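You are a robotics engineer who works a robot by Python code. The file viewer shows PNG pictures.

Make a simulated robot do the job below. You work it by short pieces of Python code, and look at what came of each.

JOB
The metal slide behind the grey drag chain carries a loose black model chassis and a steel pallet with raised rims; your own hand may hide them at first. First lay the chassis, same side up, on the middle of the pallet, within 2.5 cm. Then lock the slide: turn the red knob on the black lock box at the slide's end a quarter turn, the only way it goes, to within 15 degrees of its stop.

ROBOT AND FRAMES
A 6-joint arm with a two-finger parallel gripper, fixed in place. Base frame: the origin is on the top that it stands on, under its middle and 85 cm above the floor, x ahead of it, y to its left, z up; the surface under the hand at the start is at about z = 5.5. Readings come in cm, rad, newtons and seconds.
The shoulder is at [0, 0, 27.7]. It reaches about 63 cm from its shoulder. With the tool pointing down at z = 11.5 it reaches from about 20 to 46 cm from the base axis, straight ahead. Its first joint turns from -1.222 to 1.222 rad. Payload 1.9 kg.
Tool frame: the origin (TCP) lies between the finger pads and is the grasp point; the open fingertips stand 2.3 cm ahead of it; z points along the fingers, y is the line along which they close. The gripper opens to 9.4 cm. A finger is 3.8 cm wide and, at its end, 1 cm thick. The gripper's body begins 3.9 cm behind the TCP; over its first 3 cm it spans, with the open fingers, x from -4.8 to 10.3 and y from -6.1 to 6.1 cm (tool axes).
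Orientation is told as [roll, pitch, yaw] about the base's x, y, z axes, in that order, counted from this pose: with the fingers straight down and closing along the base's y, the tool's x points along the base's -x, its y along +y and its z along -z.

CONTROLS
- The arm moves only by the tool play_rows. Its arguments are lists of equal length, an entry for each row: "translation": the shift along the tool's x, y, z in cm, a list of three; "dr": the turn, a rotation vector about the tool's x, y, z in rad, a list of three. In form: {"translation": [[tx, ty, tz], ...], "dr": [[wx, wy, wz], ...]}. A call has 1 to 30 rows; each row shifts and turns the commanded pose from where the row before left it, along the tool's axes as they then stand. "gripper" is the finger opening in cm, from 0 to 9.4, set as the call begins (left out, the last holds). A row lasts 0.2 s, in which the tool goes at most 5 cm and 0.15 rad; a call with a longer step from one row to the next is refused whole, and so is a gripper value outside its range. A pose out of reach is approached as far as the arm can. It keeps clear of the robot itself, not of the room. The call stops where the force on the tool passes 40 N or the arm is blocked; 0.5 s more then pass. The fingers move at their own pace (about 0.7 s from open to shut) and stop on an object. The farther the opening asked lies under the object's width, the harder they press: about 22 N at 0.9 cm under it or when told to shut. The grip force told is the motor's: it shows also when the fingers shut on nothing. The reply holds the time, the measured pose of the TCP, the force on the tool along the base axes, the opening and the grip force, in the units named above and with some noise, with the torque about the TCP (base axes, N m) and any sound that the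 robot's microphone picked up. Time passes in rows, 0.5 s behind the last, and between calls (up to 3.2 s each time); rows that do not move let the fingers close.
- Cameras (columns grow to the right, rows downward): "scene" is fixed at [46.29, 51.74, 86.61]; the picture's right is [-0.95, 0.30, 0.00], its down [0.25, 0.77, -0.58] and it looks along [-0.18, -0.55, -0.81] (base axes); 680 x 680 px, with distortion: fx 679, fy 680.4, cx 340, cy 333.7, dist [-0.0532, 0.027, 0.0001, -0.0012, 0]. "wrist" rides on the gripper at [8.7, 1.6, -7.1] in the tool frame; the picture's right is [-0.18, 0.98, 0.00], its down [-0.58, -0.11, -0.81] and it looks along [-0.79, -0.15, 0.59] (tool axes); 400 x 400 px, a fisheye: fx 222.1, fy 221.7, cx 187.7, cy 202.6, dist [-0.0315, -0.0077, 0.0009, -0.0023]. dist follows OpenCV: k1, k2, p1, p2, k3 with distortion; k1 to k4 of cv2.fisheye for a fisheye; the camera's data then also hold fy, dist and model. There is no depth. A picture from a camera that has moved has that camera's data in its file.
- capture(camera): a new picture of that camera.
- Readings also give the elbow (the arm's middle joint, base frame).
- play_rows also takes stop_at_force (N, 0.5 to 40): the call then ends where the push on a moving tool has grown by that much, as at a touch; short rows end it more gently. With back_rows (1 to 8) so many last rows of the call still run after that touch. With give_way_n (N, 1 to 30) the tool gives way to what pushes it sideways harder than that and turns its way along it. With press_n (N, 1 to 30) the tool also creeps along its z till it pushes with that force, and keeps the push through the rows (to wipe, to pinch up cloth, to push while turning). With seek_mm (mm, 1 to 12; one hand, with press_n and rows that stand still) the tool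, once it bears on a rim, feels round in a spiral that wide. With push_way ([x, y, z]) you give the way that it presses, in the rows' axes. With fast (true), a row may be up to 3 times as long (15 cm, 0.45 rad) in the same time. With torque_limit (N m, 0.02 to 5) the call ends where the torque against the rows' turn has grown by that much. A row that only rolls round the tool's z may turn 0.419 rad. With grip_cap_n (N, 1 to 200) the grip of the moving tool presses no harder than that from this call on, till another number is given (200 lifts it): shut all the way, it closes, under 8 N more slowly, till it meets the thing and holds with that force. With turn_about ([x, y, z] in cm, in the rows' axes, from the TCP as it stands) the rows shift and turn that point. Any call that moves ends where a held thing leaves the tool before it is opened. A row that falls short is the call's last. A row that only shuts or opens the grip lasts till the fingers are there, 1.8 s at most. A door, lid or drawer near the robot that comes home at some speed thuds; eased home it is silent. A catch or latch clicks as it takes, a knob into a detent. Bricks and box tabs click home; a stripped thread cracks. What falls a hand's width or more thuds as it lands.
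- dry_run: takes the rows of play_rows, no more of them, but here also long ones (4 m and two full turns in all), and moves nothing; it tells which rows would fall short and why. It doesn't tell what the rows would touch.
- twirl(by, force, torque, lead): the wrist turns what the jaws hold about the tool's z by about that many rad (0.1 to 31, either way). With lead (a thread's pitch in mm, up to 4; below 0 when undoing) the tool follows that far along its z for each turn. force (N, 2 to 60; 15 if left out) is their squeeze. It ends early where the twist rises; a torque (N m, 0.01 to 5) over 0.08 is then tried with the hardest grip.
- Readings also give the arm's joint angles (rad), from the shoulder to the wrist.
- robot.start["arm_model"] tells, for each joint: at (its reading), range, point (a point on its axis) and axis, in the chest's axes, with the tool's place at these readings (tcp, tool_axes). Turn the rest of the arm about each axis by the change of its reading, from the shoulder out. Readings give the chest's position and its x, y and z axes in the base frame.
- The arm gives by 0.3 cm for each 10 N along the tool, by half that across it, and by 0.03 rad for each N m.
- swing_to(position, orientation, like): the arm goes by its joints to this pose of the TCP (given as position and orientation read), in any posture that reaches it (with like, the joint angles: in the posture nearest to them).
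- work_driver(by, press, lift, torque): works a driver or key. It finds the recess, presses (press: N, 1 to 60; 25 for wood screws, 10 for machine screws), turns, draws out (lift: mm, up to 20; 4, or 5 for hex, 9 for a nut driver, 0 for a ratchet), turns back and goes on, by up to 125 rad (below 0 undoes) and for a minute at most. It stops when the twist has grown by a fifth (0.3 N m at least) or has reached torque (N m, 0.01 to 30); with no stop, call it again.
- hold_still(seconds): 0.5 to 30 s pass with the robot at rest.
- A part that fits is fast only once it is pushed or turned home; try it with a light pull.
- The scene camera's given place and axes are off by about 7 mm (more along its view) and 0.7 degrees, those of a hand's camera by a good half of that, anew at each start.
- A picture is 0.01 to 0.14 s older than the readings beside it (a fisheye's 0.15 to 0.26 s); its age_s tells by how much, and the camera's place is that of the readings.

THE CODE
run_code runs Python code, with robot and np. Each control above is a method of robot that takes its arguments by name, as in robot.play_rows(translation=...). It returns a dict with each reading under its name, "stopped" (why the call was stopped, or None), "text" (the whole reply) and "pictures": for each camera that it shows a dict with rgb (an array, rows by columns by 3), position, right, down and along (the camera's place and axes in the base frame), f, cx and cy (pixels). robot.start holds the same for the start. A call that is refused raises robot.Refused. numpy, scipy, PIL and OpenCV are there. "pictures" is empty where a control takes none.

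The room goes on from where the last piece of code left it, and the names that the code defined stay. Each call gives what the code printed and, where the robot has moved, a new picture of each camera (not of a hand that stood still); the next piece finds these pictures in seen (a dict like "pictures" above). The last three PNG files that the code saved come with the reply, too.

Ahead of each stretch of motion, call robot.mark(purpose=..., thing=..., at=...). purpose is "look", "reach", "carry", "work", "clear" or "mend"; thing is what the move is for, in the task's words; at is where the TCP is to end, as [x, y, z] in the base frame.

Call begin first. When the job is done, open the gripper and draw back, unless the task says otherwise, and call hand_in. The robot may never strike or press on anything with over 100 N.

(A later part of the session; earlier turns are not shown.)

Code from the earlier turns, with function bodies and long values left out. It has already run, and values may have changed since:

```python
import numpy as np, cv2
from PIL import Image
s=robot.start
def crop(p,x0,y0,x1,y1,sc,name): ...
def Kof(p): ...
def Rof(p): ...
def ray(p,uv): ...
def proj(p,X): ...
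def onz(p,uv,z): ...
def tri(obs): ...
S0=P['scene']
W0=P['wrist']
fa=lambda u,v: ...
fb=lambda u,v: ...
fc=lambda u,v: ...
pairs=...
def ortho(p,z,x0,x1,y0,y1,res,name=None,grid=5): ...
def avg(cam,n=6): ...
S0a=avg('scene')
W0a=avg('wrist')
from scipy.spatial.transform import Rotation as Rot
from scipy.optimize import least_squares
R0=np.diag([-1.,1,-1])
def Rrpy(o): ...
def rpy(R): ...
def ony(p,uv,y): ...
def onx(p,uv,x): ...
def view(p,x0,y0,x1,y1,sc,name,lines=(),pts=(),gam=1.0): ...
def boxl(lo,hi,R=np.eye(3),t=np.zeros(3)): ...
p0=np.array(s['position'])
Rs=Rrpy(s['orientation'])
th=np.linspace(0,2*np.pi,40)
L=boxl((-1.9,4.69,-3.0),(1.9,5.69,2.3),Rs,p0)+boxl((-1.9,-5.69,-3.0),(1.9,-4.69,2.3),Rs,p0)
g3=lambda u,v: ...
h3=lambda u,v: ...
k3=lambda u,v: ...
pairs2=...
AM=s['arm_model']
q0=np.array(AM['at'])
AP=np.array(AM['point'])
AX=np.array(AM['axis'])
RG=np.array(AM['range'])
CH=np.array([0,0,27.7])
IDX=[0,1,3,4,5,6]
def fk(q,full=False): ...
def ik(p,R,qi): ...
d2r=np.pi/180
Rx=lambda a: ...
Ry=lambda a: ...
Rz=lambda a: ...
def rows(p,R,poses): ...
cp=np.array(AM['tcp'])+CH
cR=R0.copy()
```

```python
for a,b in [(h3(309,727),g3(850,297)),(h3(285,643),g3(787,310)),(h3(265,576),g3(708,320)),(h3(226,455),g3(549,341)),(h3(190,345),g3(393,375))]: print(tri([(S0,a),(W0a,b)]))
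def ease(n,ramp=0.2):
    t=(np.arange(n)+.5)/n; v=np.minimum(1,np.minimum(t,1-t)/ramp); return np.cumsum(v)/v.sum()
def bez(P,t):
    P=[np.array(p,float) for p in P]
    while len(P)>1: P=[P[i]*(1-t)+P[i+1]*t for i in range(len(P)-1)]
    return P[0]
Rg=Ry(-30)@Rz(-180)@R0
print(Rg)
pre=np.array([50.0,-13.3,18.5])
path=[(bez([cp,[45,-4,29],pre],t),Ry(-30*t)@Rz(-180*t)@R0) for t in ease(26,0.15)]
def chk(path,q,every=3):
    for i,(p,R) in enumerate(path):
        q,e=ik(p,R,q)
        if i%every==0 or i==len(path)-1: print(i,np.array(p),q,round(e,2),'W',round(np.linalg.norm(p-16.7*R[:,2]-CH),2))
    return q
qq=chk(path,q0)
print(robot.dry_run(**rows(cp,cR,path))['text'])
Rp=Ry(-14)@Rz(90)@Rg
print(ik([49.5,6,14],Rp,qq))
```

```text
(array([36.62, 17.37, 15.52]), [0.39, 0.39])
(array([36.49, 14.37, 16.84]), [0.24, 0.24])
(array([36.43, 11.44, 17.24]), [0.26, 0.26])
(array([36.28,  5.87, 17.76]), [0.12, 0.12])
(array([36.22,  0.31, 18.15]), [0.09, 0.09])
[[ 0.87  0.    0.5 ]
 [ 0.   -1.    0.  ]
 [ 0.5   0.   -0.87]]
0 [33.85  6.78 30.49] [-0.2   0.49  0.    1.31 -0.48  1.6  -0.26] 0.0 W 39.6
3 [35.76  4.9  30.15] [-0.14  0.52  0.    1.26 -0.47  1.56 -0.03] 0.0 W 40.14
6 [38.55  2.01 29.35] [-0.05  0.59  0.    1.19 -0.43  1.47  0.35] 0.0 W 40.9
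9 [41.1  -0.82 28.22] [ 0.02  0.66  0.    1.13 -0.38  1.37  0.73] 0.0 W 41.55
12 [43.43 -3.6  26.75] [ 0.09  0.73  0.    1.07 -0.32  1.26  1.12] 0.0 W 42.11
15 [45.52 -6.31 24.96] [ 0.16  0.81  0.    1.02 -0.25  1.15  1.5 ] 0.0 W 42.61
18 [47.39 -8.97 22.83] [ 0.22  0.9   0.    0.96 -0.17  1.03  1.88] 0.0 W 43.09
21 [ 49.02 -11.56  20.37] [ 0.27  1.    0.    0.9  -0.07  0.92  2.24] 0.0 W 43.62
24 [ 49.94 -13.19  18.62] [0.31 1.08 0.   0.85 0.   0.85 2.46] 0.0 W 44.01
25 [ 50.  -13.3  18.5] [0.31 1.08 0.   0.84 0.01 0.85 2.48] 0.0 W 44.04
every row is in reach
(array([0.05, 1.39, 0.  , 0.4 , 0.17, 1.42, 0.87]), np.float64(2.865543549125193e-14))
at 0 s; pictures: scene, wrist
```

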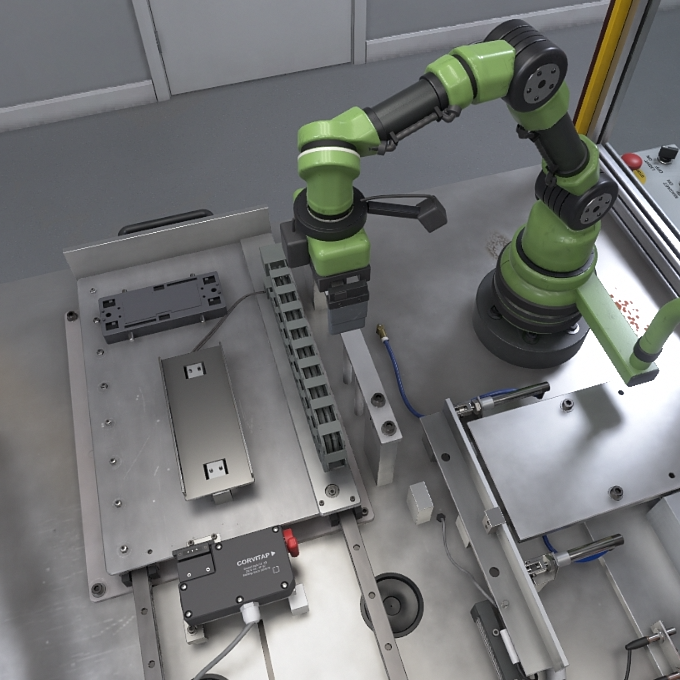

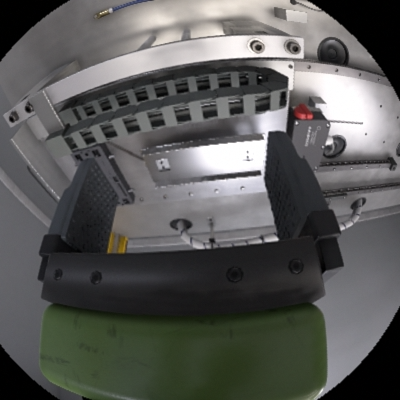

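```python
pre=np.array([50.5,-13.3,18.5])
path=[(bez([cp,[46,-3,29.5],pre],t),Ry(-30*t)@Rz(-180*t)@R0) for t in ease(26,0.15)]
def go(path,**kw):
    global cp,cR,last
    last=robot.play_rows(**rows(cp,cR,path),**kw)
    cp,cR=np.array(path[-1][0],float),path[-1][1]
    print(last['text']);print('stopped',last['stopped'],'| cmd',cp,np.round(rpy(cR),3).tolist())
    return last
robot.mark(purpose='reach',thing='black model chassis',at=[52.0,-13.3,11.7])
go(path)
S1=avg('scene');W1=avg('wrist',10)
ga=view(W1,0,0,400,280,3,'a.png',gam=0.7)
```

```text
clock: 5.7
position: [50.52, -13.41, 18.53]
orientation: [0.0, 0.521, -3.14]
wrist_force: [-0.1, 0.2, 0.2]
moment: [0.0, -0.02, -0.01]
finger_gap: 9.38
grasp_force: 0.0
joint angles: [0.307, 1.115, 0.0, 0.761, -0.019, 0.904, 2.475]
elbow: [23.16, -7.45, 36.65]
joints allow a turn about the tool's z of: [0.524, -5.411]
chest position: [0.02, -0.0, 27.67]
chest axes: [[1.0, 0.0, 0.0], [0.0, 1.0, 0.0], [0.0, 0.0, 1.0]]
stopped None | cmd [ 50.5 -13.3  18.5] [0.0, 0.524, 3.142]
at 6 s; pictures: scene, wrist, a.png
```

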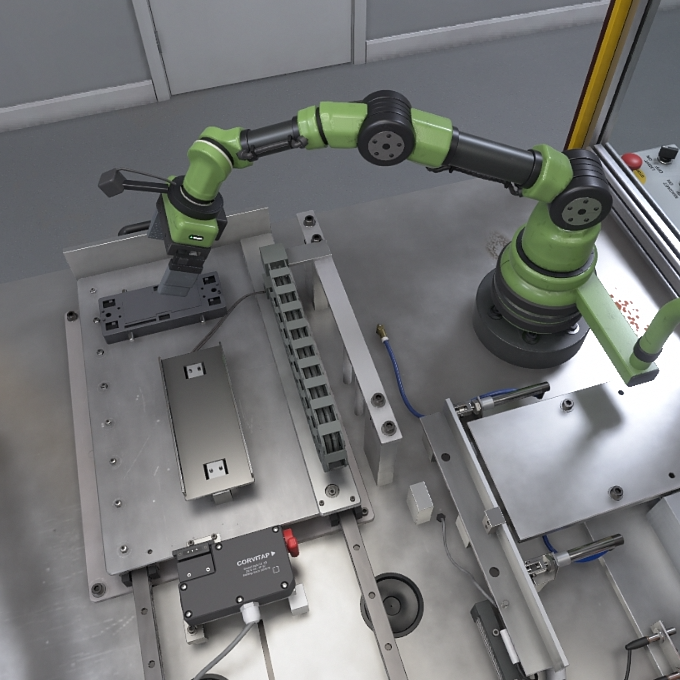

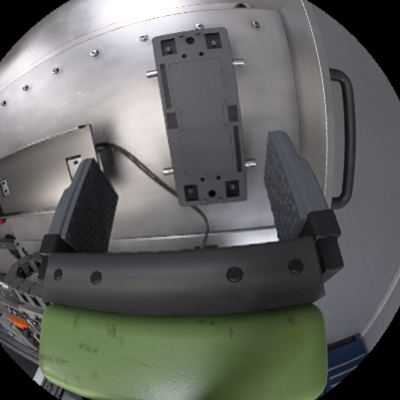

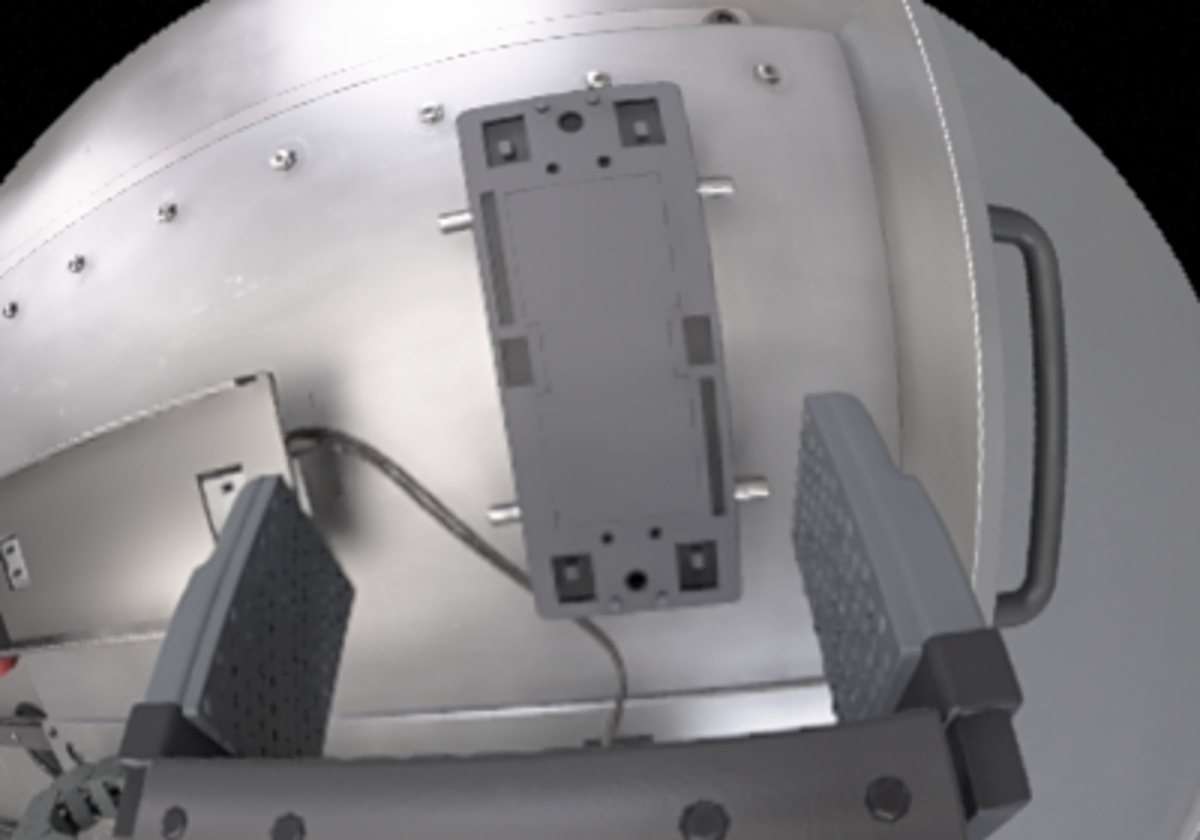

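```python
print({k:v for k,v in W1.items() if k!='rgb'})
g1=view(W1,135,15,270,215,6,'a.png',gam=0.8)
g2=view(S1,60,200,340,570,3,'b.png',gam=0.8)
g3b=view(W0a,60,125,280,215,6,'c.png',gam=1.0)
```

```text
{'position': array([ 54.38, -14.98,  29.15]), 'right': array([-0.16, -0.98, -0.09]), 'down': array([-0.91,  0.11,  0.41]), 'along': array([-0.39,  0.15, -0.91]), 'f': 222.1, 'cx': 187.7, 'cy': 202.6, 'fy': 221.7, 'dist': array([-0.03, -0.01,  0.  , -0.  ]), 'model': 'fisheye', 'age_s': 0.208}
at 6 s; pictures: a.png, b.png, c.png
```

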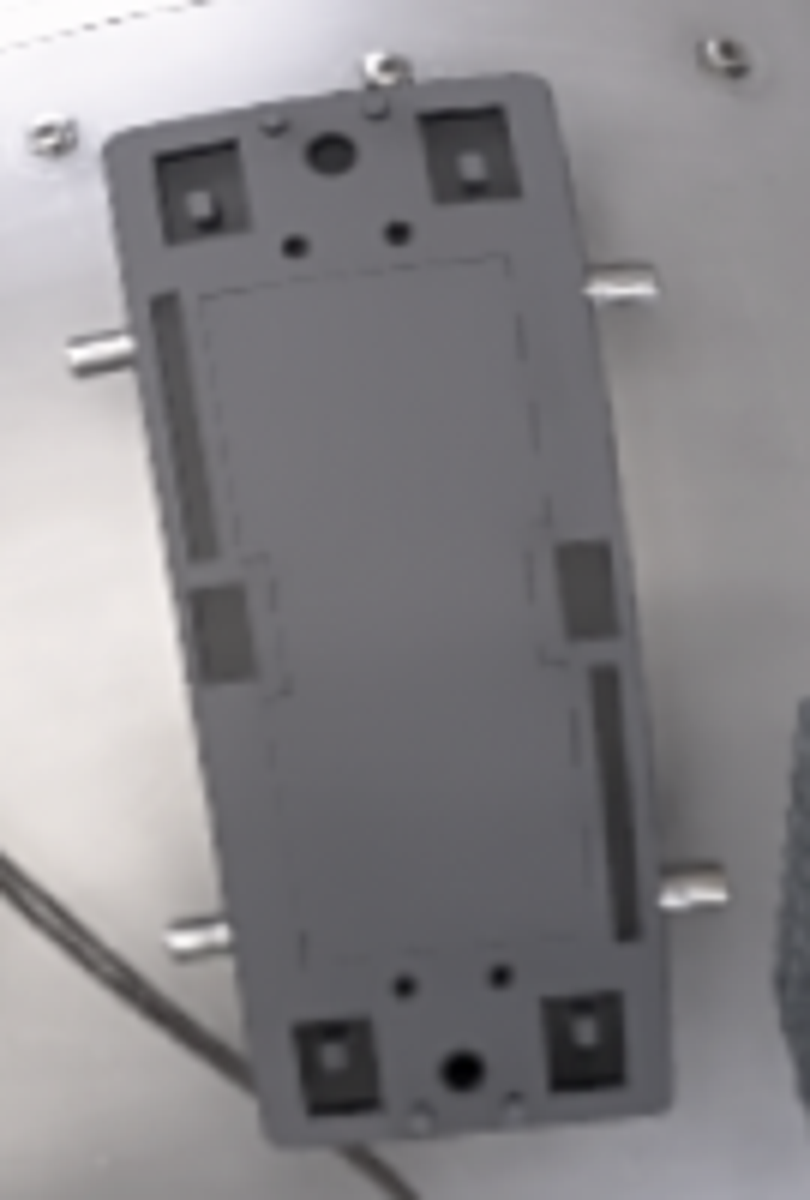

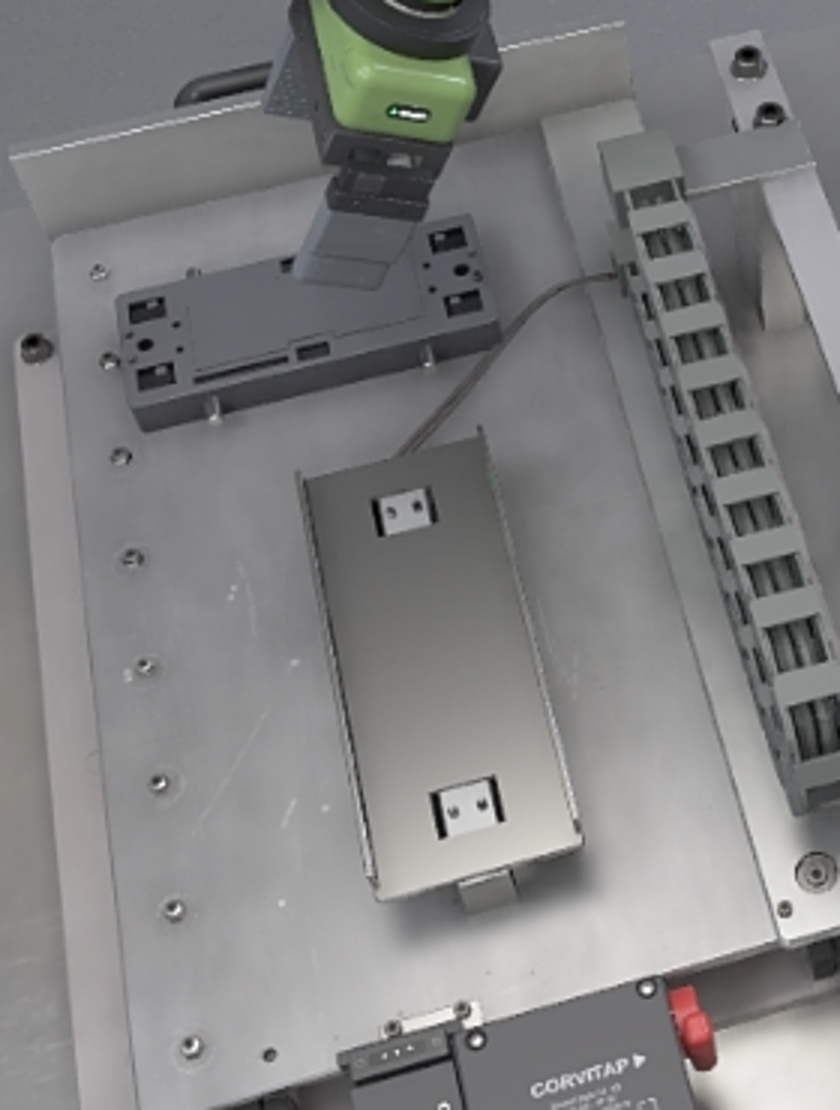

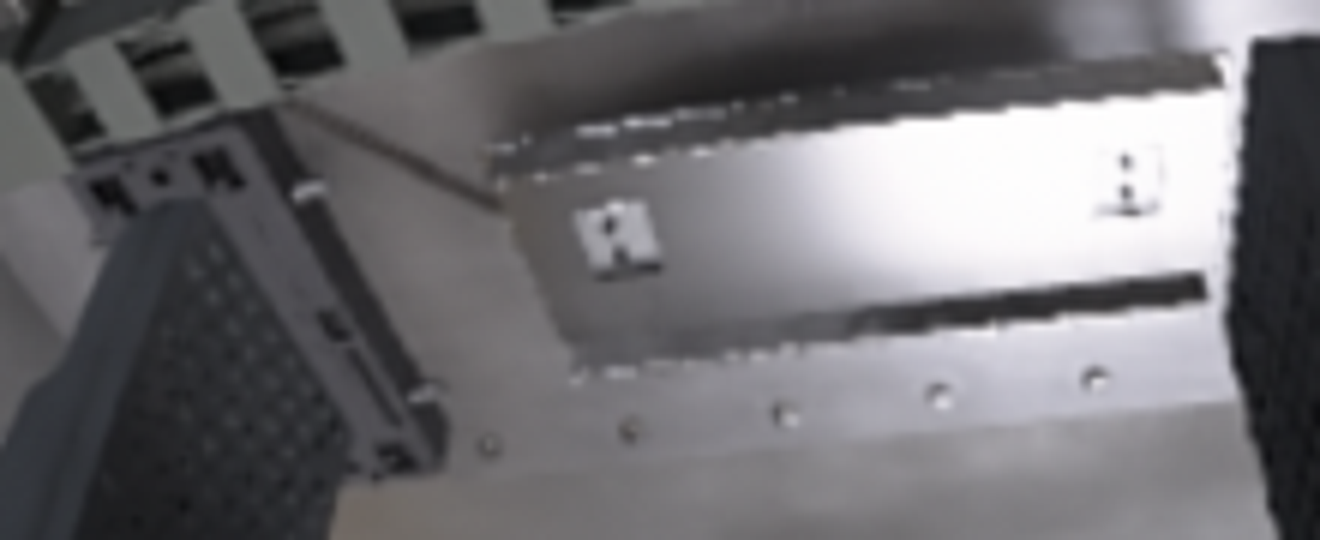

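```python
def meas(n=8):
    rs=[robot.capture(camera='wrist') for i in range(n)]
    ps=np.array([r['position'] for r in rs]);R=Rot.from_matrix([Rrpy(r['orientation']) for r in rs]).mean().as_matrix()
    cs=np.array([r['pictures']['wrist']['position'] for r in rs]);q=np.mean([r['joint angles'] for r in rs],0)
    print('tcp',ps.mean(0),ps.std(0),'cam',cs.mean(0),cs.std(0),'mount',R.T@(cs.mean(0)-ps.mean(0)),'fk',fk(q)[0],'rpy',np.round(rpy(R),4).tolist(),'F',np.mean([r['wrist_force'] for r in rs],0),'clock',rs[-1]['clock'])
    return ps.mean(0),R,q
p1,R1,q1=meas()
CAM={'S':S0a,'W0':W0a,'W1':W1}
OBS={
'holeFar':{'S':fa(192,374),'W1':g1(331,153)},
'holeNear':{'S':fa(719,250),'W1':g1(462,1070),'W0':g3b(161,177)},
'h1':{'S':fa(250,383),'W1':g1(295,246)},'h2':{'S':fa(245,341),'W1':g1(398,234)},
'h3':{'S':fa(670,283),'W1':g1(404,987)},'h4':{'S':fa(660,243),'W1':g1(500,976)},
'rect1':{'S':fa(471,384),'W1':g1(222,635),'W0':g3b(333,326)},'rect2':{'S':fa(443,239),'W1':g1(587,590)},
'sq1':{'S':fa(722,303),'W1':g1(337,1066),'W0':g3b(219,169)},'sq2':{'S':fa(696,198),'W1':g1(585,1041)},
'sq3':{'S':fa(210,427),'W1':g1(203,194)},'sq4':{'S':fa(196,316),'W1':g1(470,155)},
's1':{'S':g2(99,272),'W1':g1(724,57)},'s2':{'S':g2(109,361),'W1':g1(387,69)},
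's3':{'S':g2(121,457),'W1':g1(52,136),'W0':g3b(489,446)},'s4':{'S':g2(133,558),'W1':g3(284,159),'W0':g3b(631,430)},
's5':{'S':g2(146,666),'W1':g3(167,212),'W0':g3b(785,414)},'s6':{'S':g2(160,783),'W1':g3(77,264),'W0':g3b(939,395)},'s7':{'S':g2(175,910),'W1':g3(11,309),'W0':g3b(1096,378)},
'pA1':{'S':g2(391,512),'W1':g3(228,487),'W0':g3b(622,254)},'pA2':{'S':g2(417,506),'W0':g3b(611,224)},
'pB1':{'S':g2(453,811),'W1':g3(10,550),'W0':g3b(1127,192)},'pB2':{'S':g2(482,805),'W1':g3(18,572),'W0':g3b(1126,161)},
'plbolt':{'S':g2(36,346),'W1':g3(723,16)},
'rimA':{'S':g2(298,470),'W1':g3(272,372),'W0':g3b(572,379)},
'rimB':{'S':g2(480,425),'W0':g3b(497,185)},
'ax1':{'S':fa(309,497),'W1':g1(67,356)},'ax2':{'S':fa(663,404),'W1':g1(166,940)},
}
for k in('boxscrew1','boxscrew2','boxscrew3','boxscrew4','barbolt1','barbolt2'): OBS[k]={'S':pairs[k][0],'W0':pairs[k][1]}
for k in('small','speaker','rail1','rail2','rail3','barcorner','barcorner2','white'): OBS[k]={'S':pairs2[k][0],'W0':pairs2[k][1]}
OBS['barbolt3']={'S':g2(769,110),'W0':g3(85,324)};OBS['barbolt4']={'S':g2(749,56),'W0':g3(36,354)}
p0=np.array(AM['tcp'])+CH
KN=[('S',p0+R0@[0,5.6,2.25],(300+533.5/11-.5,255+838.5/11-.5),1.5),('S',p1+R1@[0,-5.6,2.25],g2(340,286),1.5)]
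def corr(p,d):
    q=dict(p);R=Rof(p);R=Rot.from_matrix(R).as_matrix();q['position']=p['position']+R.T@d[:3]
    R2=Rot.from_rotvec(d[3:]).as_matrix()@R;q['right'],q['down'],q['along']=R2;return q
def BA(verbose=True):
    global dS,dW,C,PT
    names=list(OBS);ws=[c for c in CAM if c!='S']
    X0=np.array([tri([(CAM[c],uv) for c,uv in OBS[n].items()])[0] for n in names]);nw=len(ws)
    idx={c:[i for i,n in enumerate(names) if c in OBS[n]] for c in CAM};uvs={c:np.array([OBS[names[i]][c] for i in idx[c]]) for c in CAM}
    def cams(x):
        C={'S':corr(CAM['S'],x[:6])}
        for j,c in enumerate(ws): C[c]=corr(CAM[c],x[6:12]+x[12+6*j:18+6*j])
        return C
    def f(x):
        C=cams(x);X=x[12+6*nw:].reshape(-1,3)
        r=[x[:3]/[.5,.5,.9],x[3:6]/.009,x[6:9]/.3,x[9:12]/.005,(x[12:12+6*nw].reshape(-1,6)/[.04,.04,.04,.0015,.0015,.0015]).ravel()]
        for c in CAM: r.append(((proj(C[c],X[idx[c]])-uvs[c])/0.4).ravel())
        for c,Xk,uv,sg in KN: r.append((proj(C[c],Xk)[0]-uv)/sg)
        return np.concatenate(r)
    r=least_squares(f,np.r_[np.zeros(12+6*nw),X0.ravel()],loss='soft_l1',f_scale=2,x_scale='jac')
    x=r.x;dS=x[:6];dW=x[6:12];C=cams(x);X=x[12+6*nw:].reshape(-1,3);PT=dict(zip(names,X))
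    sd=np.sqrt(np.diag(np.linalg.inv(r.jac.T@r.jac)))[12+6*nw:].reshape(-1,3)
    print('cost',r.cost,'dS',dS[:3],dS[3:]/d2r,'dW',dW[:3],dW[3:]/d2r)
    for c,Xk,uv,sg in KN: print('kn',proj(C[c],Xk)[0]-uv)
    if verbose:
        for i,n in enumerate(names): print(n,X[i],sd[i],[round(float(np.linalg.norm(proj(C[c],X[i])[0]-uv)),1) for c,uv in OBS[n].items()])
BA()
```

```text
Traceback (most recent call last):
  File "code10", line 8, in <module>
    p1,R1,q1=meas()
             ~~~~^^
  File "code10", line 4, in meas
    ps=np.array([r['position'] for r in rs]);R=Rot.from_matrix([Rrpy(r['orientation']) for r in rs]).mean().as_matrix()
                 ~^^^^^^^^^^^^
KeyError: 'position'
at 6 s; pictures: none, as the robot has not moved
```

```python
print(robot.capture(camera='wrist').keys())
print(np.array([robot.capture(camera='wrist')['pictures']['wrist']['position'] for i in range(3)]))
p0=np.array(AM['tcp'])+CH;Rs=np.array(AM['tool_axes']).T
MT=Rs.T@(W0a['position']-p0);MR=Rof(W0a)@Rs
def toolpose(W):
    R=Rot.from_matrix(Rof(W).T@MR).as_matrix();return W['position']-R@MT,R
p1,R1=toolpose(W1);print(MT,p1,rpy(R1).tolist(),fk(np.array(last['joint angles']))[0])
CAM={'S':S0a,'W0':W0a,'W1':W1}
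OBS={
'holeFar':{'S':fa(192,374),'W1':g1(331,153)},
'holeNear':{'S':fa(719,250),'W1':g1(462,1070),'W0':g3b(161,177)},
'h1':{'S':fa(250,383),'W1':g1(295,246)},'h2':{'S':fa(245,341),'W1':g1(398,234)},
'h3':{'S':fa(670,283),'W1':g1(404,987)},'h4':{'S':fa(660,243),'W1':g1(500,976)},
'rect1':{'S':fa(471,384),'W1':g1(222,635),'W0':g3b(333,326)},'rect2':{'S':fa(443,239),'W1':g1(587,590)},
'sq1':{'S':fa(722,303),'W1':g1(337,1066),'W0':g3b(219,169)},'sq2':{'S':fa(696,198),'W1':g1(585,1041)},
'sq3':{'S':fa(210,427),'W1':g1(203,194)},'sq4':{'S':fa(196,316),'W1':g1(470,155)},
's1':{'S':g2(99,272),'W1':g1(724,57)},'s2':{'S':g2(109,361),'W1':g1(387,69)},
's3':{'S':g2(121,457),'W1':g1(52,136),'W0':g3b(489,446)},'s4':{'S':g2(133,558),'W1':g3(284,159),'W0':g3b(631,430)},
's5':{'S':g2(146,666),'W1':g3(167,212),'W0':g3b(785,414)},'s6':{'S':g2(160,783),'W1':g3(77,264),'W0':g3b(939,395)},'s7':{'S':g2(175,910),'W1':g3(11,309),'W0':g3b(1096,378)},
'pA1':{'S':g2(391,512),'W1':g3(228,487),'W0':g3b(622,254)},'pA2':{'S':g2(417,506),'W0':g3b(611,224)},
'pB1':{'S':g2(453,811),'W1':g3(10,550),'W0':g3b(1127,192)},'pB2':{'S':g2(482,805),'W1':g3(18,572),'W0':g3b(1126,161)},
'plbolt':{'S':g2(36,346),'W1':g3(723,16)},
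'rimA':{'S':g2(298,470),'W1':g3(272,372),'W0':g3b(572,379)},
'rimB':{'S':g2(480,425),'W0':g3b(497,185)},
'ax1':{'S':fa(309,497),'W1':g1(67,356)},'ax2':{'S':fa(663,404),'W1':g1(166,940)},
}
for k in('boxscrew1','boxscrew2','boxscrew3','boxscrew4','barbolt1','barbolt2'): OBS[k]={'S':pairs[k][0],'W0':pairs[k][1]}
for k in('small','speaker','rail1','rail2','rail3','barcorner','barcorner2','white'): OBS[k]={'S':pairs2[k][0],'W0':pairs2[k][1]}
OBS['barbolt3']={'S':g2(769,110),'W0':g3(85,324)};OBS['barbolt4']={'S':g2(749,56),'W0':g3(36,354)}
KN=[('S',p0+R0@[0,5.6,2.25],(300+533.5/11-.5,255+838.5/11-.5),1.5),('S',p1+R1@[0,-5.6,2.25],g2(340,286),1.5)]
def corr(p,d):
    q=dict(p);R=Rof(p);R=Rot.from_matrix(R).as_matrix();q['position']=p['position']+R.T@d[:3]
    R2=Rot.from_rotvec(d[3:]).as_matrix()@R;q['right'],q['down'],q['along']=R2;return q
def BA(verbose=True):
    global dS,dW,C,PT
    names=list(OBS);ws=[c for c in CAM if c!='S']
    X0=np.array([tri([(CAM[c],uv) for c,uv in OBS[n].items()])[0] for n in names]);nw=len(ws)
    idx={c:[i for i,n in enumerate(names) if c in OBS[n]] for c in CAM};uvs={c:np.array([OBS[names[i]][c] for i in idx[c]]) for c in CAM}
    def cams(x):
        C={'S':corr(CAM['S'],x[:6])}
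        for j,c in enumerate(ws): C[c]=corr(CAM[c],x[6:12]+x[12+6*j:18+6*j])
        return C
    def f(x):
        C=cams(x);X=x[12+6*nw:].reshape(-1,3)
        r=[x[:3]/[.5,.5,.9],x[3:6]/.009,x[6:9]/.3,x[9:12]/.005,(x[12:12+6*nw].reshape(-1,6)/[.06,.06,.06,.0015,.0015,.0015]).ravel()]
        for c in CAM: r.append(((proj(C[c],X[idx[c]])-uvs[c])/0.4).ravel())
        for c,Xk,uv,sg in KN: r.append((proj(C[c],Xk)[0]-uv)/sg)
        return np.concatenate(r)
    r=least_squares(f,np.r_[np.zeros(12+6*nw),X0.ravel()],loss='soft_l1',f_scale=2,x_scale='jac')
    x=r.x;dS=x[:6];dW=x[6:12];C=cams(x);X=x[12+6*nw:].reshape(-1,3);PT=dict(zip(names,X))
    sd=np.sqrt(np.diag(np.linalg.inv(r.jac.T@r.jac)))[12+6*nw:].reshape(-1,3)
    print('cost',r.cost,'dS',dS[:3],dS[3:]/d2r,'dW',dW[:3],dW[3:]/d2r)
    for c,Xk,uv,sg in KN: print('kn',proj(C[c],Xk)[0]-uv)
    if verbose:
        for i,n in enumerate(names): print(n,X[i],sd[i],[round(float(np.linalg.norm(proj(C[c],X[i])[0]-uv)),1) for c,uv in OBS[n].items()])
BA()
```

```text
dict_keys(['stopped', 'text', 'taken', 'pictures'])
[[ 54.38 -14.98  29.15]
 [ 54.38 -14.98  29.15]
 [ 54.38 -14.98  29.15]]
[ 8.74  1.53 -7.09] [ 50.32 -13.44  18.65] [-0.0014839354028366447, 0.5199864662709248, -3.1401187092581306] [ 50.51 -13.34  18.63]
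cost 52.420341260066394 dS [0.07 0.11 0.16] [ 0.51  0.62 -0.11] dW [ 0.32 -0.12  0.13] [ 0.21  0.03 -0.06]
kn [-0.63  0.44]
kn [-1.03  0.2 ]
holeFar [ 61.57 -14.66   7.97] [0.14 0.12 0.22] [0.1, 0.1]
holeNear [ 46.   -14.45   8.  ] [0.09 0.1  0.21] [0.1, 0.0, 0.2]
h1 [ 60.   -13.84   7.93] [0.13 0.11 0.22] [0.0, 0.0]
h2 [ 59.95 -15.44   7.92] [0.13 0.12 0.23] [0.1, 0.1]
h3 [ 47.6  -13.67   8.  ] [0.09 0.1  0.22] [0.2, 0.1]
h4 [ 47.6  -15.27   7.99] [0.1  0.1  0.22] [0.2, 0.2]
rect1 [ 53.8  -11.71   8.09] [0.1  0.09 0.21] [0.2, 0.1, 0.3]
rect2 [ 53.75 -17.41   8.  ] [0.11 0.12 0.24] [0.4, 0.2]
sq1 [ 46.31 -12.37   8.02] [0.09 0.09 0.21] [0.2, 0.2, 0.3]
sq2 [ 46.29 -16.58   8.03] [0.1  0.11 0.22] [0.1, 0.1]
sq3 [ 61.25 -12.58   7.95] [0.13 0.11 0.22] [0.3, 0.2]
sq4 [ 61.21 -16.77   7.97] [0.14 0.12 0.23] [0.2, 0.1]
s1 [ 63.72 -21.77   5.92] [0.16 0.16 0.27] [0.2, 0.2]
s2 [ 63.81 -15.82   6.03] [0.15 0.13 0.23] [0.1, 0.1]
s3 [63.8  -9.89  6.01] [0.14 0.11 0.21] [0.2, 0.1, 0.4]
s4 [63.86 -4.01  6.06] [0.14 0.1  0.21] [0.2, 0.1, 0.3]
s5 [63.92  1.88  6.09] [0.14 0.1  0.21] [0.2, 0.2, 0.4]
s6 [63.95  7.79  6.12] [0.15 0.11 0.21] [0.0, 0.0, 0.1]
s7 [64.05 13.71  6.08] [0.16 0.12 0.21] [0.1, 0.1, 0.2]
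pA1 [51.78 -0.8   9.04] [0.09 0.07 0.19] [0.2, 0.2, 0.1]
pA2 [50.58 -0.82  8.95] [0.1  0.09 0.22] [0.1, 0.1]
pB1 [51.91 14.29  9.11] [0.12 0.11 0.2 ] [0.1, 0.5, 0.4]
pB2 [50.72 14.33  9.03] [0.11 0.11 0.2 ] [0.2, 0.4, 0.5]
plbolt [ 68.44 -21.69   1.73] [0.2  0.17 0.29] [0.7, 0.9]
rimA [55.35 -3.96  9.57] [0.1  0.09 0.2 ] [0.1, 0.9, 4.4]
rimB [46.94 -2.94 10.74] [0.09 0.1  0.22] [0.4, 0.4]
ax1 [59.03 -9.82  7.23] [0.12 0.1  0.21] [0.3, 0.2]
ax2 [48.74 -9.73  7.46] [0.09 0.08 0.21] [0.5, 0.4]
boxscrew1 [46.14 23.34  7.73] [0.13 0.14 0.22] [0.1, 0.2]
boxscrew2 [46.77 29.91  7.74] [0.15 0.17 0.23] [0.2, 0.3]
boxscrew3 [51.95 29.97  7.88] [0.16 0.17 0.23] [0.1, 0.1]
boxscrew4 [57.76 29.81  7.88] [0.18 0.18 0.23] [0.1, 0.2]
barbolt1 [30.58 14.5  15.62] [0.1  0.12 0.2 ] [0.4, 0.4]
barbolt2 [30.58 18.4  15.56] [0.11 0.13 0.19] [0.1, 0.1]
small [36.14 22.01  6.51] [0.12 0.15 0.22] [0.0, 0.0]
speaker [34.9  34.03 -0.42] [0.17 0.21 0.29] [0.4, 1.0]
rail1 [37.22 26.9   3.32] [0.13 0.17 0.24] [0.0, 0.1]
rail2 [37.27 32.92  3.34] [0.15 0.2  0.25] [0.0, 0.1]
rail3 [37.3  38.9   3.44] [0.17 0.23 0.25] [0.1, 0.2]
barcorner [29.45 19.91 15.09] [0.11 0.14 0.2 ] [0.1, 0.1]
barcorner2 [31.97 19.94 15.07] [0.11 0.14 0.19] [0.1, 0.1]
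white [22.98 -2.67  1.27] [0.13 0.18 0.38] [0.4, 0.5]
barbolt3 [ 30.3  -12.72  15.91] [0.11 0.22 0.28] [0.3, 0.3]
barbolt4 [ 30.25 -16.35  16.05] [0.11 0.24 0.28] [0.0, 0.0]
at 6 s; pictures: none, as the robot has not moved
```

```python
for n,uv in {'Lfar':g1(113,220),'Lnear':g1(250,1050),'Rfar':g1(567,170),'Rnear':g1(670,1030),'far':g1(300,102),'near':g1(560,1122)}.items(): print(n,onz(C['W1'],uv,8.0))
for n,uv in {'TL':fa(141,292),'TR':fa(735,154),'BR':fa(783,333),'BL':fa(170,482)}.items(): print(n,onz(C['S'],uv,8.0))
print('bottom',ony(C['S'],fa(789,372),-10.8),ony(C['S'],fa(188,521),-11.0),ony(C['S'],fa(490,448),-10.9))
for uv in (g1(67,356),g1(166,940),g1(656,283),g1(727,886)): print('axle',onz(C['W1'],uv,7.3))
cc=np.array([53.78,-14.56,0])
Lc=boxl((-8.95,-3.6,5.6),(8.95,3.6,8.0),Rz(-0.75),cc)
pc=np.array([51.25,6.75,0])
Lp=boxl((-4.2,-10.5,9.15),(4.2,10.5,10.5),Rz(-0.5),pc)
ga=view(C['S'],85,260,275,515,5,'a.png',lines=Lc+Lp,gam=0.8)
gb=view(C['W1'],0,10,270,230,4,'b.png',lines=Lc+Lp,gam=0.8)
gc=view(C['W0'],60,125,280,215,6,'c.png',lines=Lc+Lp)
```

```text
Lfar [ 61.09 -11.11   8.  ]
Lnear [ 46.79 -10.92   8.  ]
Rfar [ 60.76 -18.21   8.  ]
Rnear [ 46.32 -18.04   8.  ]
far [ 62.6  -14.34   8.  ]
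near [ 44.84 -16.02   8.  ]
TL [ 62.71 -18.18   8.  ]
TR [ 44.81 -17.96   8.  ]
BR [ 44.82 -10.8    8.  ]
BL [ 62.6  -10.95   8.  ]
bottom [ 44.92 -10.8    6.14] [ 62.66 -11.     5.99] [ 53.86 -10.9    5.98]
axle [59.03 -9.84  7.3 ]
axle [48.74 -9.68  7.3 ]
axle [ 58.81 -19.38   7.3 ]
axle [ 48.53 -19.3    7.3 ]
at 6 s; pictures: a.png, b.png, c.png
```

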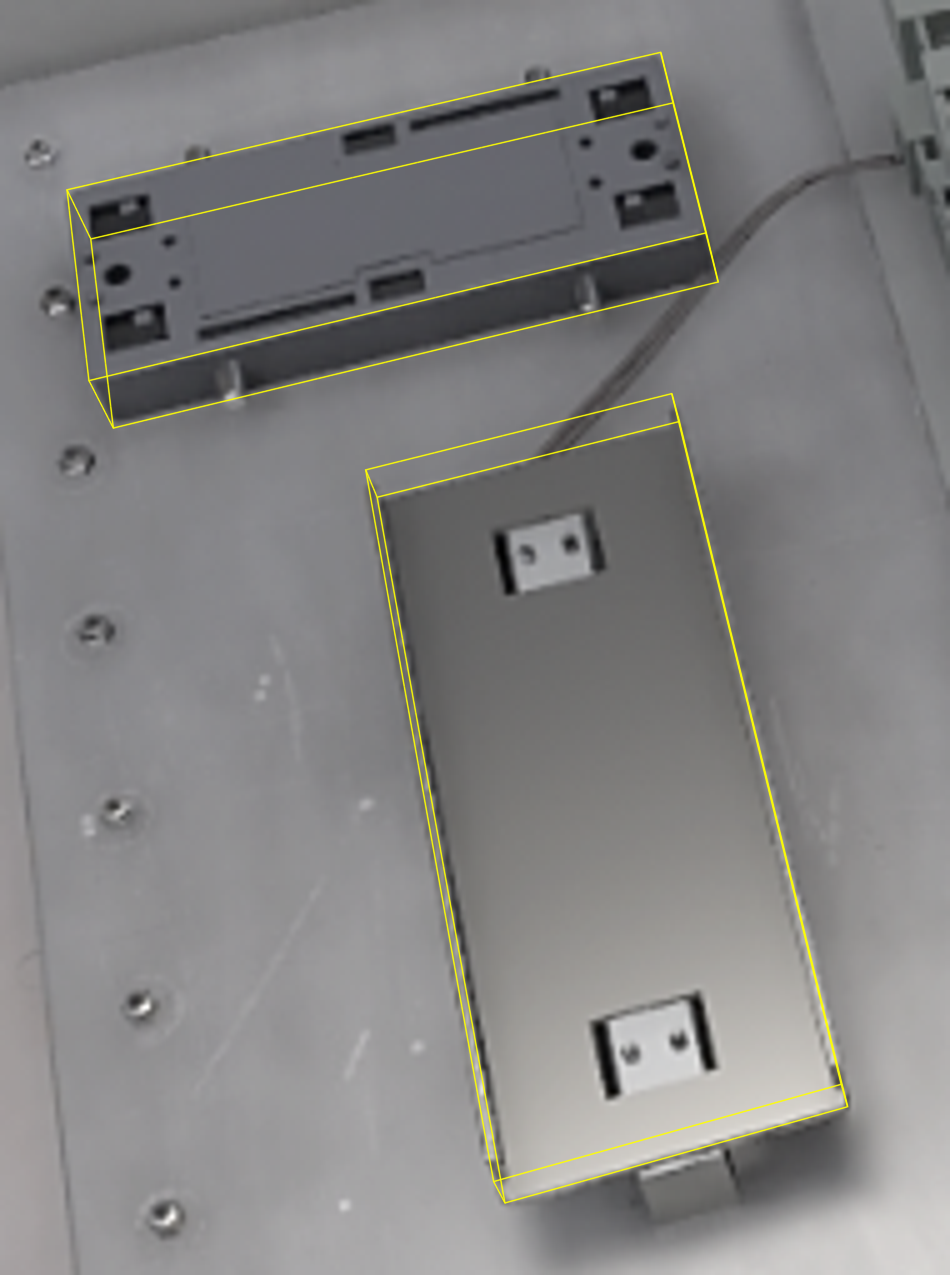

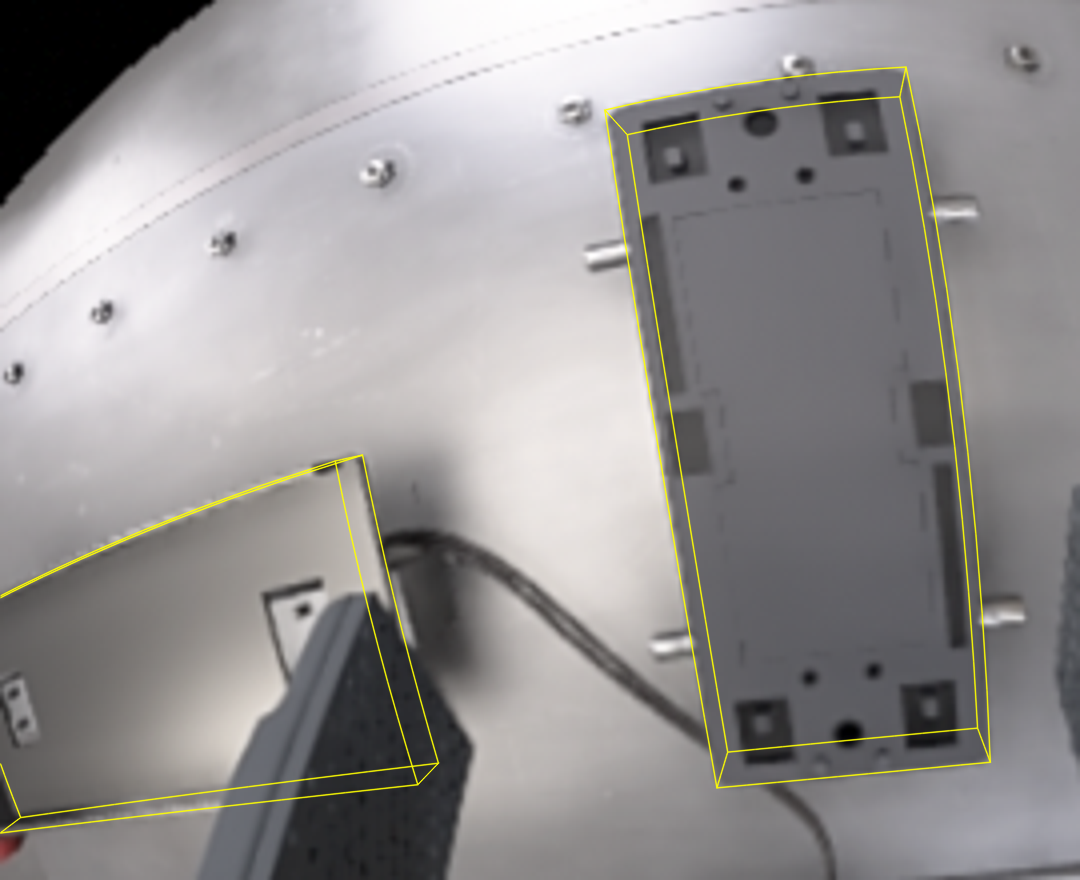

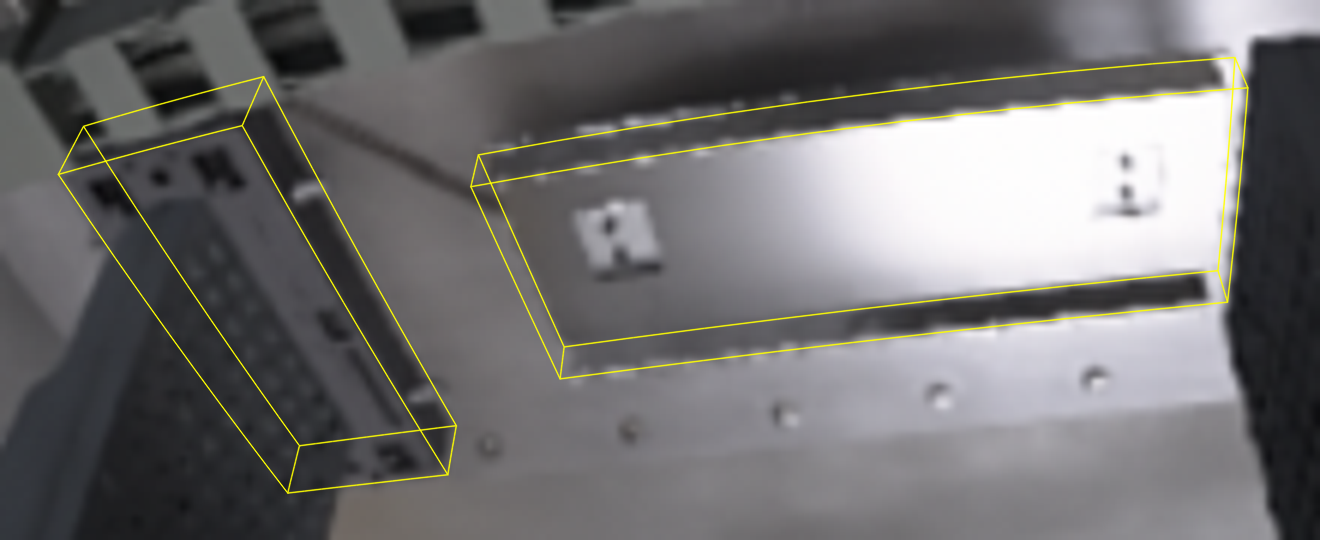

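```python
def lin(p2,R2,n,ramp=0.3,via=None):
    w=Rot.from_matrix(R2@cR.T).as_rotvec()
    return [(bez([cp]+(via or [])+[p2],t),Rot.from_rotvec(w*t).as_matrix()@cR) for t in ease(n,ramp)]
Rg=Rz(-0.75)@Ry(-32)@Rz(-180)@R0
pg=np.array([52.05,-14.5,9.7])
path=lin(pg,Rg,9,via=[[51.4,-14.5,14.0]])
chk(path,np.array(last['joint angles']))
t=robot.dry_run(**rows(cp,cR,path))['text'];print(t)
if 'every row' in t:
    robot.mark(purpose='reach',thing='black model chassis',at=pg.tolist())
    go(path)
    W2=avg('wrist');S2=avg('scene')
    ga=view(corr(W2,dW),0,0,400,280,3,'a.png',lines=Lc+Lp,gam=0.7)
```

```text
0 [ 50.55 -13.37  18.24] [ 0.31  1.12  0.    0.77 -0.01  0.89  2.48] 0.0 W 44.53
3 [ 51.21 -14.1   14.75] [0.32 1.23 0.   0.7  0.03 0.82 2.47] 0.0 W 44.93
6 [ 51.89 -14.48  10.71] [0.32 1.38 0.   0.57 0.06 0.78 2.47] 0.0 W 45.53
8 [ 52.05 -14.5    9.7 ] [0.32 1.42 0.   0.53 0.06 0.78 2.47] 0.0 W 45.69
every row is in reach
clock: 7.9
position: [52.08, -14.44, 9.56]
orientation: [0.002, 0.556, 3.131]
wrist_force: [0.3, -0.4, -0.6]
moment: [-0.02, 0.0, -0.01]
finger_gap: 9.38
grasp_force: 0.1
joint angles: [0.319, 1.421, 0.0, 0.534, 0.058, 0.778, 2.47]
elbow: [24.66, -8.08, 29.3]
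joints allow a turn about the tool's z of: [0.524, -5.411]
chest position: [0.02, -0.0, 27.67]
chest axes: [[1.0, 0.0, 0.0], [0.0, 1.0, 0.0], [0.0, 0.0, 1.0]]
stopped None | cmd [ 52.05 -14.5    9.7 ] [0.0, 0.559, 3.129]
at 8 s; pictures: scene, wrist, a.png
```

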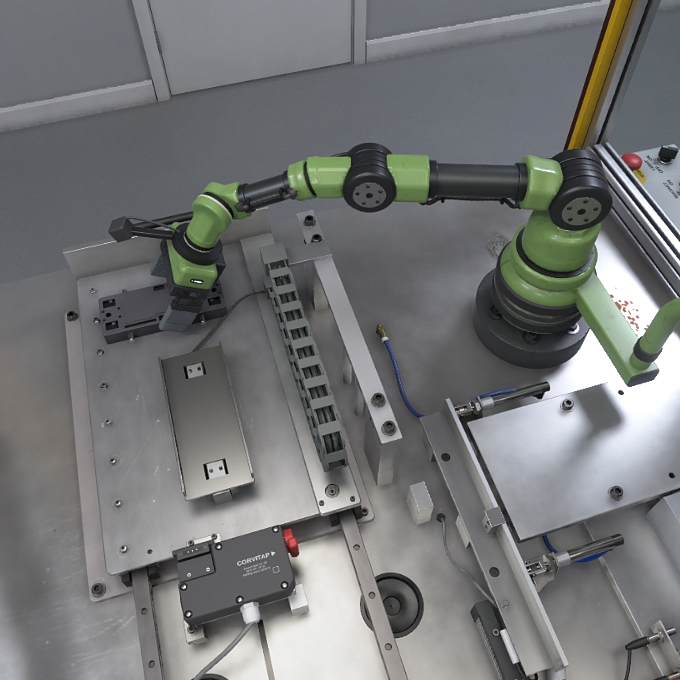

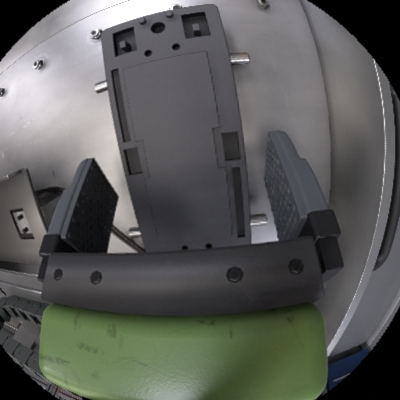

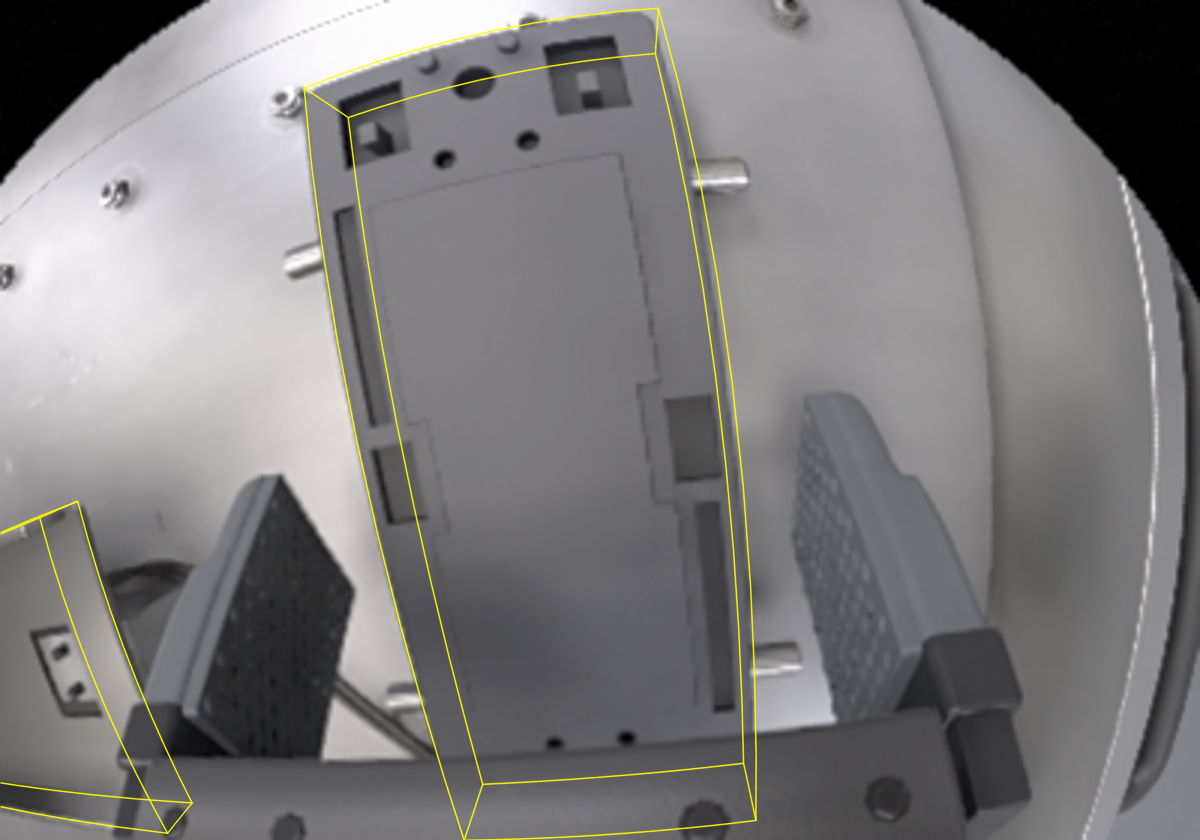

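```python
CAM['W2']=W2
for n,uv in {'holeFar':(474,83),'h1':(444,159),'h2':(528,140),'h3':(554,743),'h4':(626,738),'rect1':(400,483),'rect2':(694,438),'sq3':(375,125),'sq4':(587,76),'s1':(790,10),'s3':(287,102),'s4':(115,193),'pA1':(62,650),'pA2':(77,691),'ax1':(286,267),'ax2':(387,699)}.items(): OBS[n]['W2']=g3(*uv)
OBS.pop('rimA')
go([(cp,cR)],gripper=0)
W3=avg('wrist')
BA(False)
for n in('holeFar','holeNear','rect1','rect2','pA1','pA2','pB1','pB2','ax1','ax2','s3','boxscrew1','boxscrew2'):print(n,PT[n])
ga=view(corr(W3,dW),0,0,400,280,3,'a.png',lines=Lc+Lp,gam=0.7)
```

```text
clock: 9.0
position: [52.07, -14.46, 9.59]
orientation: [0.0, 0.558, 3.131]
wrist_force: [-0.1, -0.3, -1.1]
mean force: [-0.33, -0.16, 0.35]
moment: [0.02, -0.12, -0.01]
finger_gap: 7.13
grasp_force: 22.3
joint angles: [0.321, 1.419, 0.0, 0.534, 0.058, 0.778, 2.468]
elbow: [24.66, -8.08, 29.3]
joints allow a turn about the tool's z of: [0.524, -5.411]
chest position: [0.02, -0.0, 27.67]
chest axes: [[1.0, 0.0, 0.0], [0.0, 1.0, 0.0], [0.0, 0.0, 1.0]]
stopped None | cmd [ 52.05 -14.5    9.7 ] [0.0, 0.559, 3.129]
cost 34.987353413992665 dS [0.25 0.21 0.24] [ 0.45  0.73 -0.15] dW [ 0.44 -0.15  0.1 ] [ 0.26  0.19 -0.06]
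kn [-1.07  0.19]
kn [-1.24  0.23]
holeFar [ 61.55 -14.67   7.99]
holeNear [ 46.   -14.5    7.97]
rect1 [ 53.81 -11.77   8.02]
rect2 [ 53.77 -17.46   7.97]
pA1 [51.77 -0.82  9.02]
pA2 [50.53 -0.77  9.04]
pB1 [51.87 14.31  9.15]
pB2 [50.68 14.34  9.07]
ax1 [58.99 -9.85  7.2 ]
ax2 [48.74 -9.78  7.33]
s3 [63.77 -9.88  6.08]
boxscrew1 [46.11 23.35  7.77]
boxscrew2 [46.74 29.91  7.77]
at 9 s; pictures: scene, wrist, a.png
```

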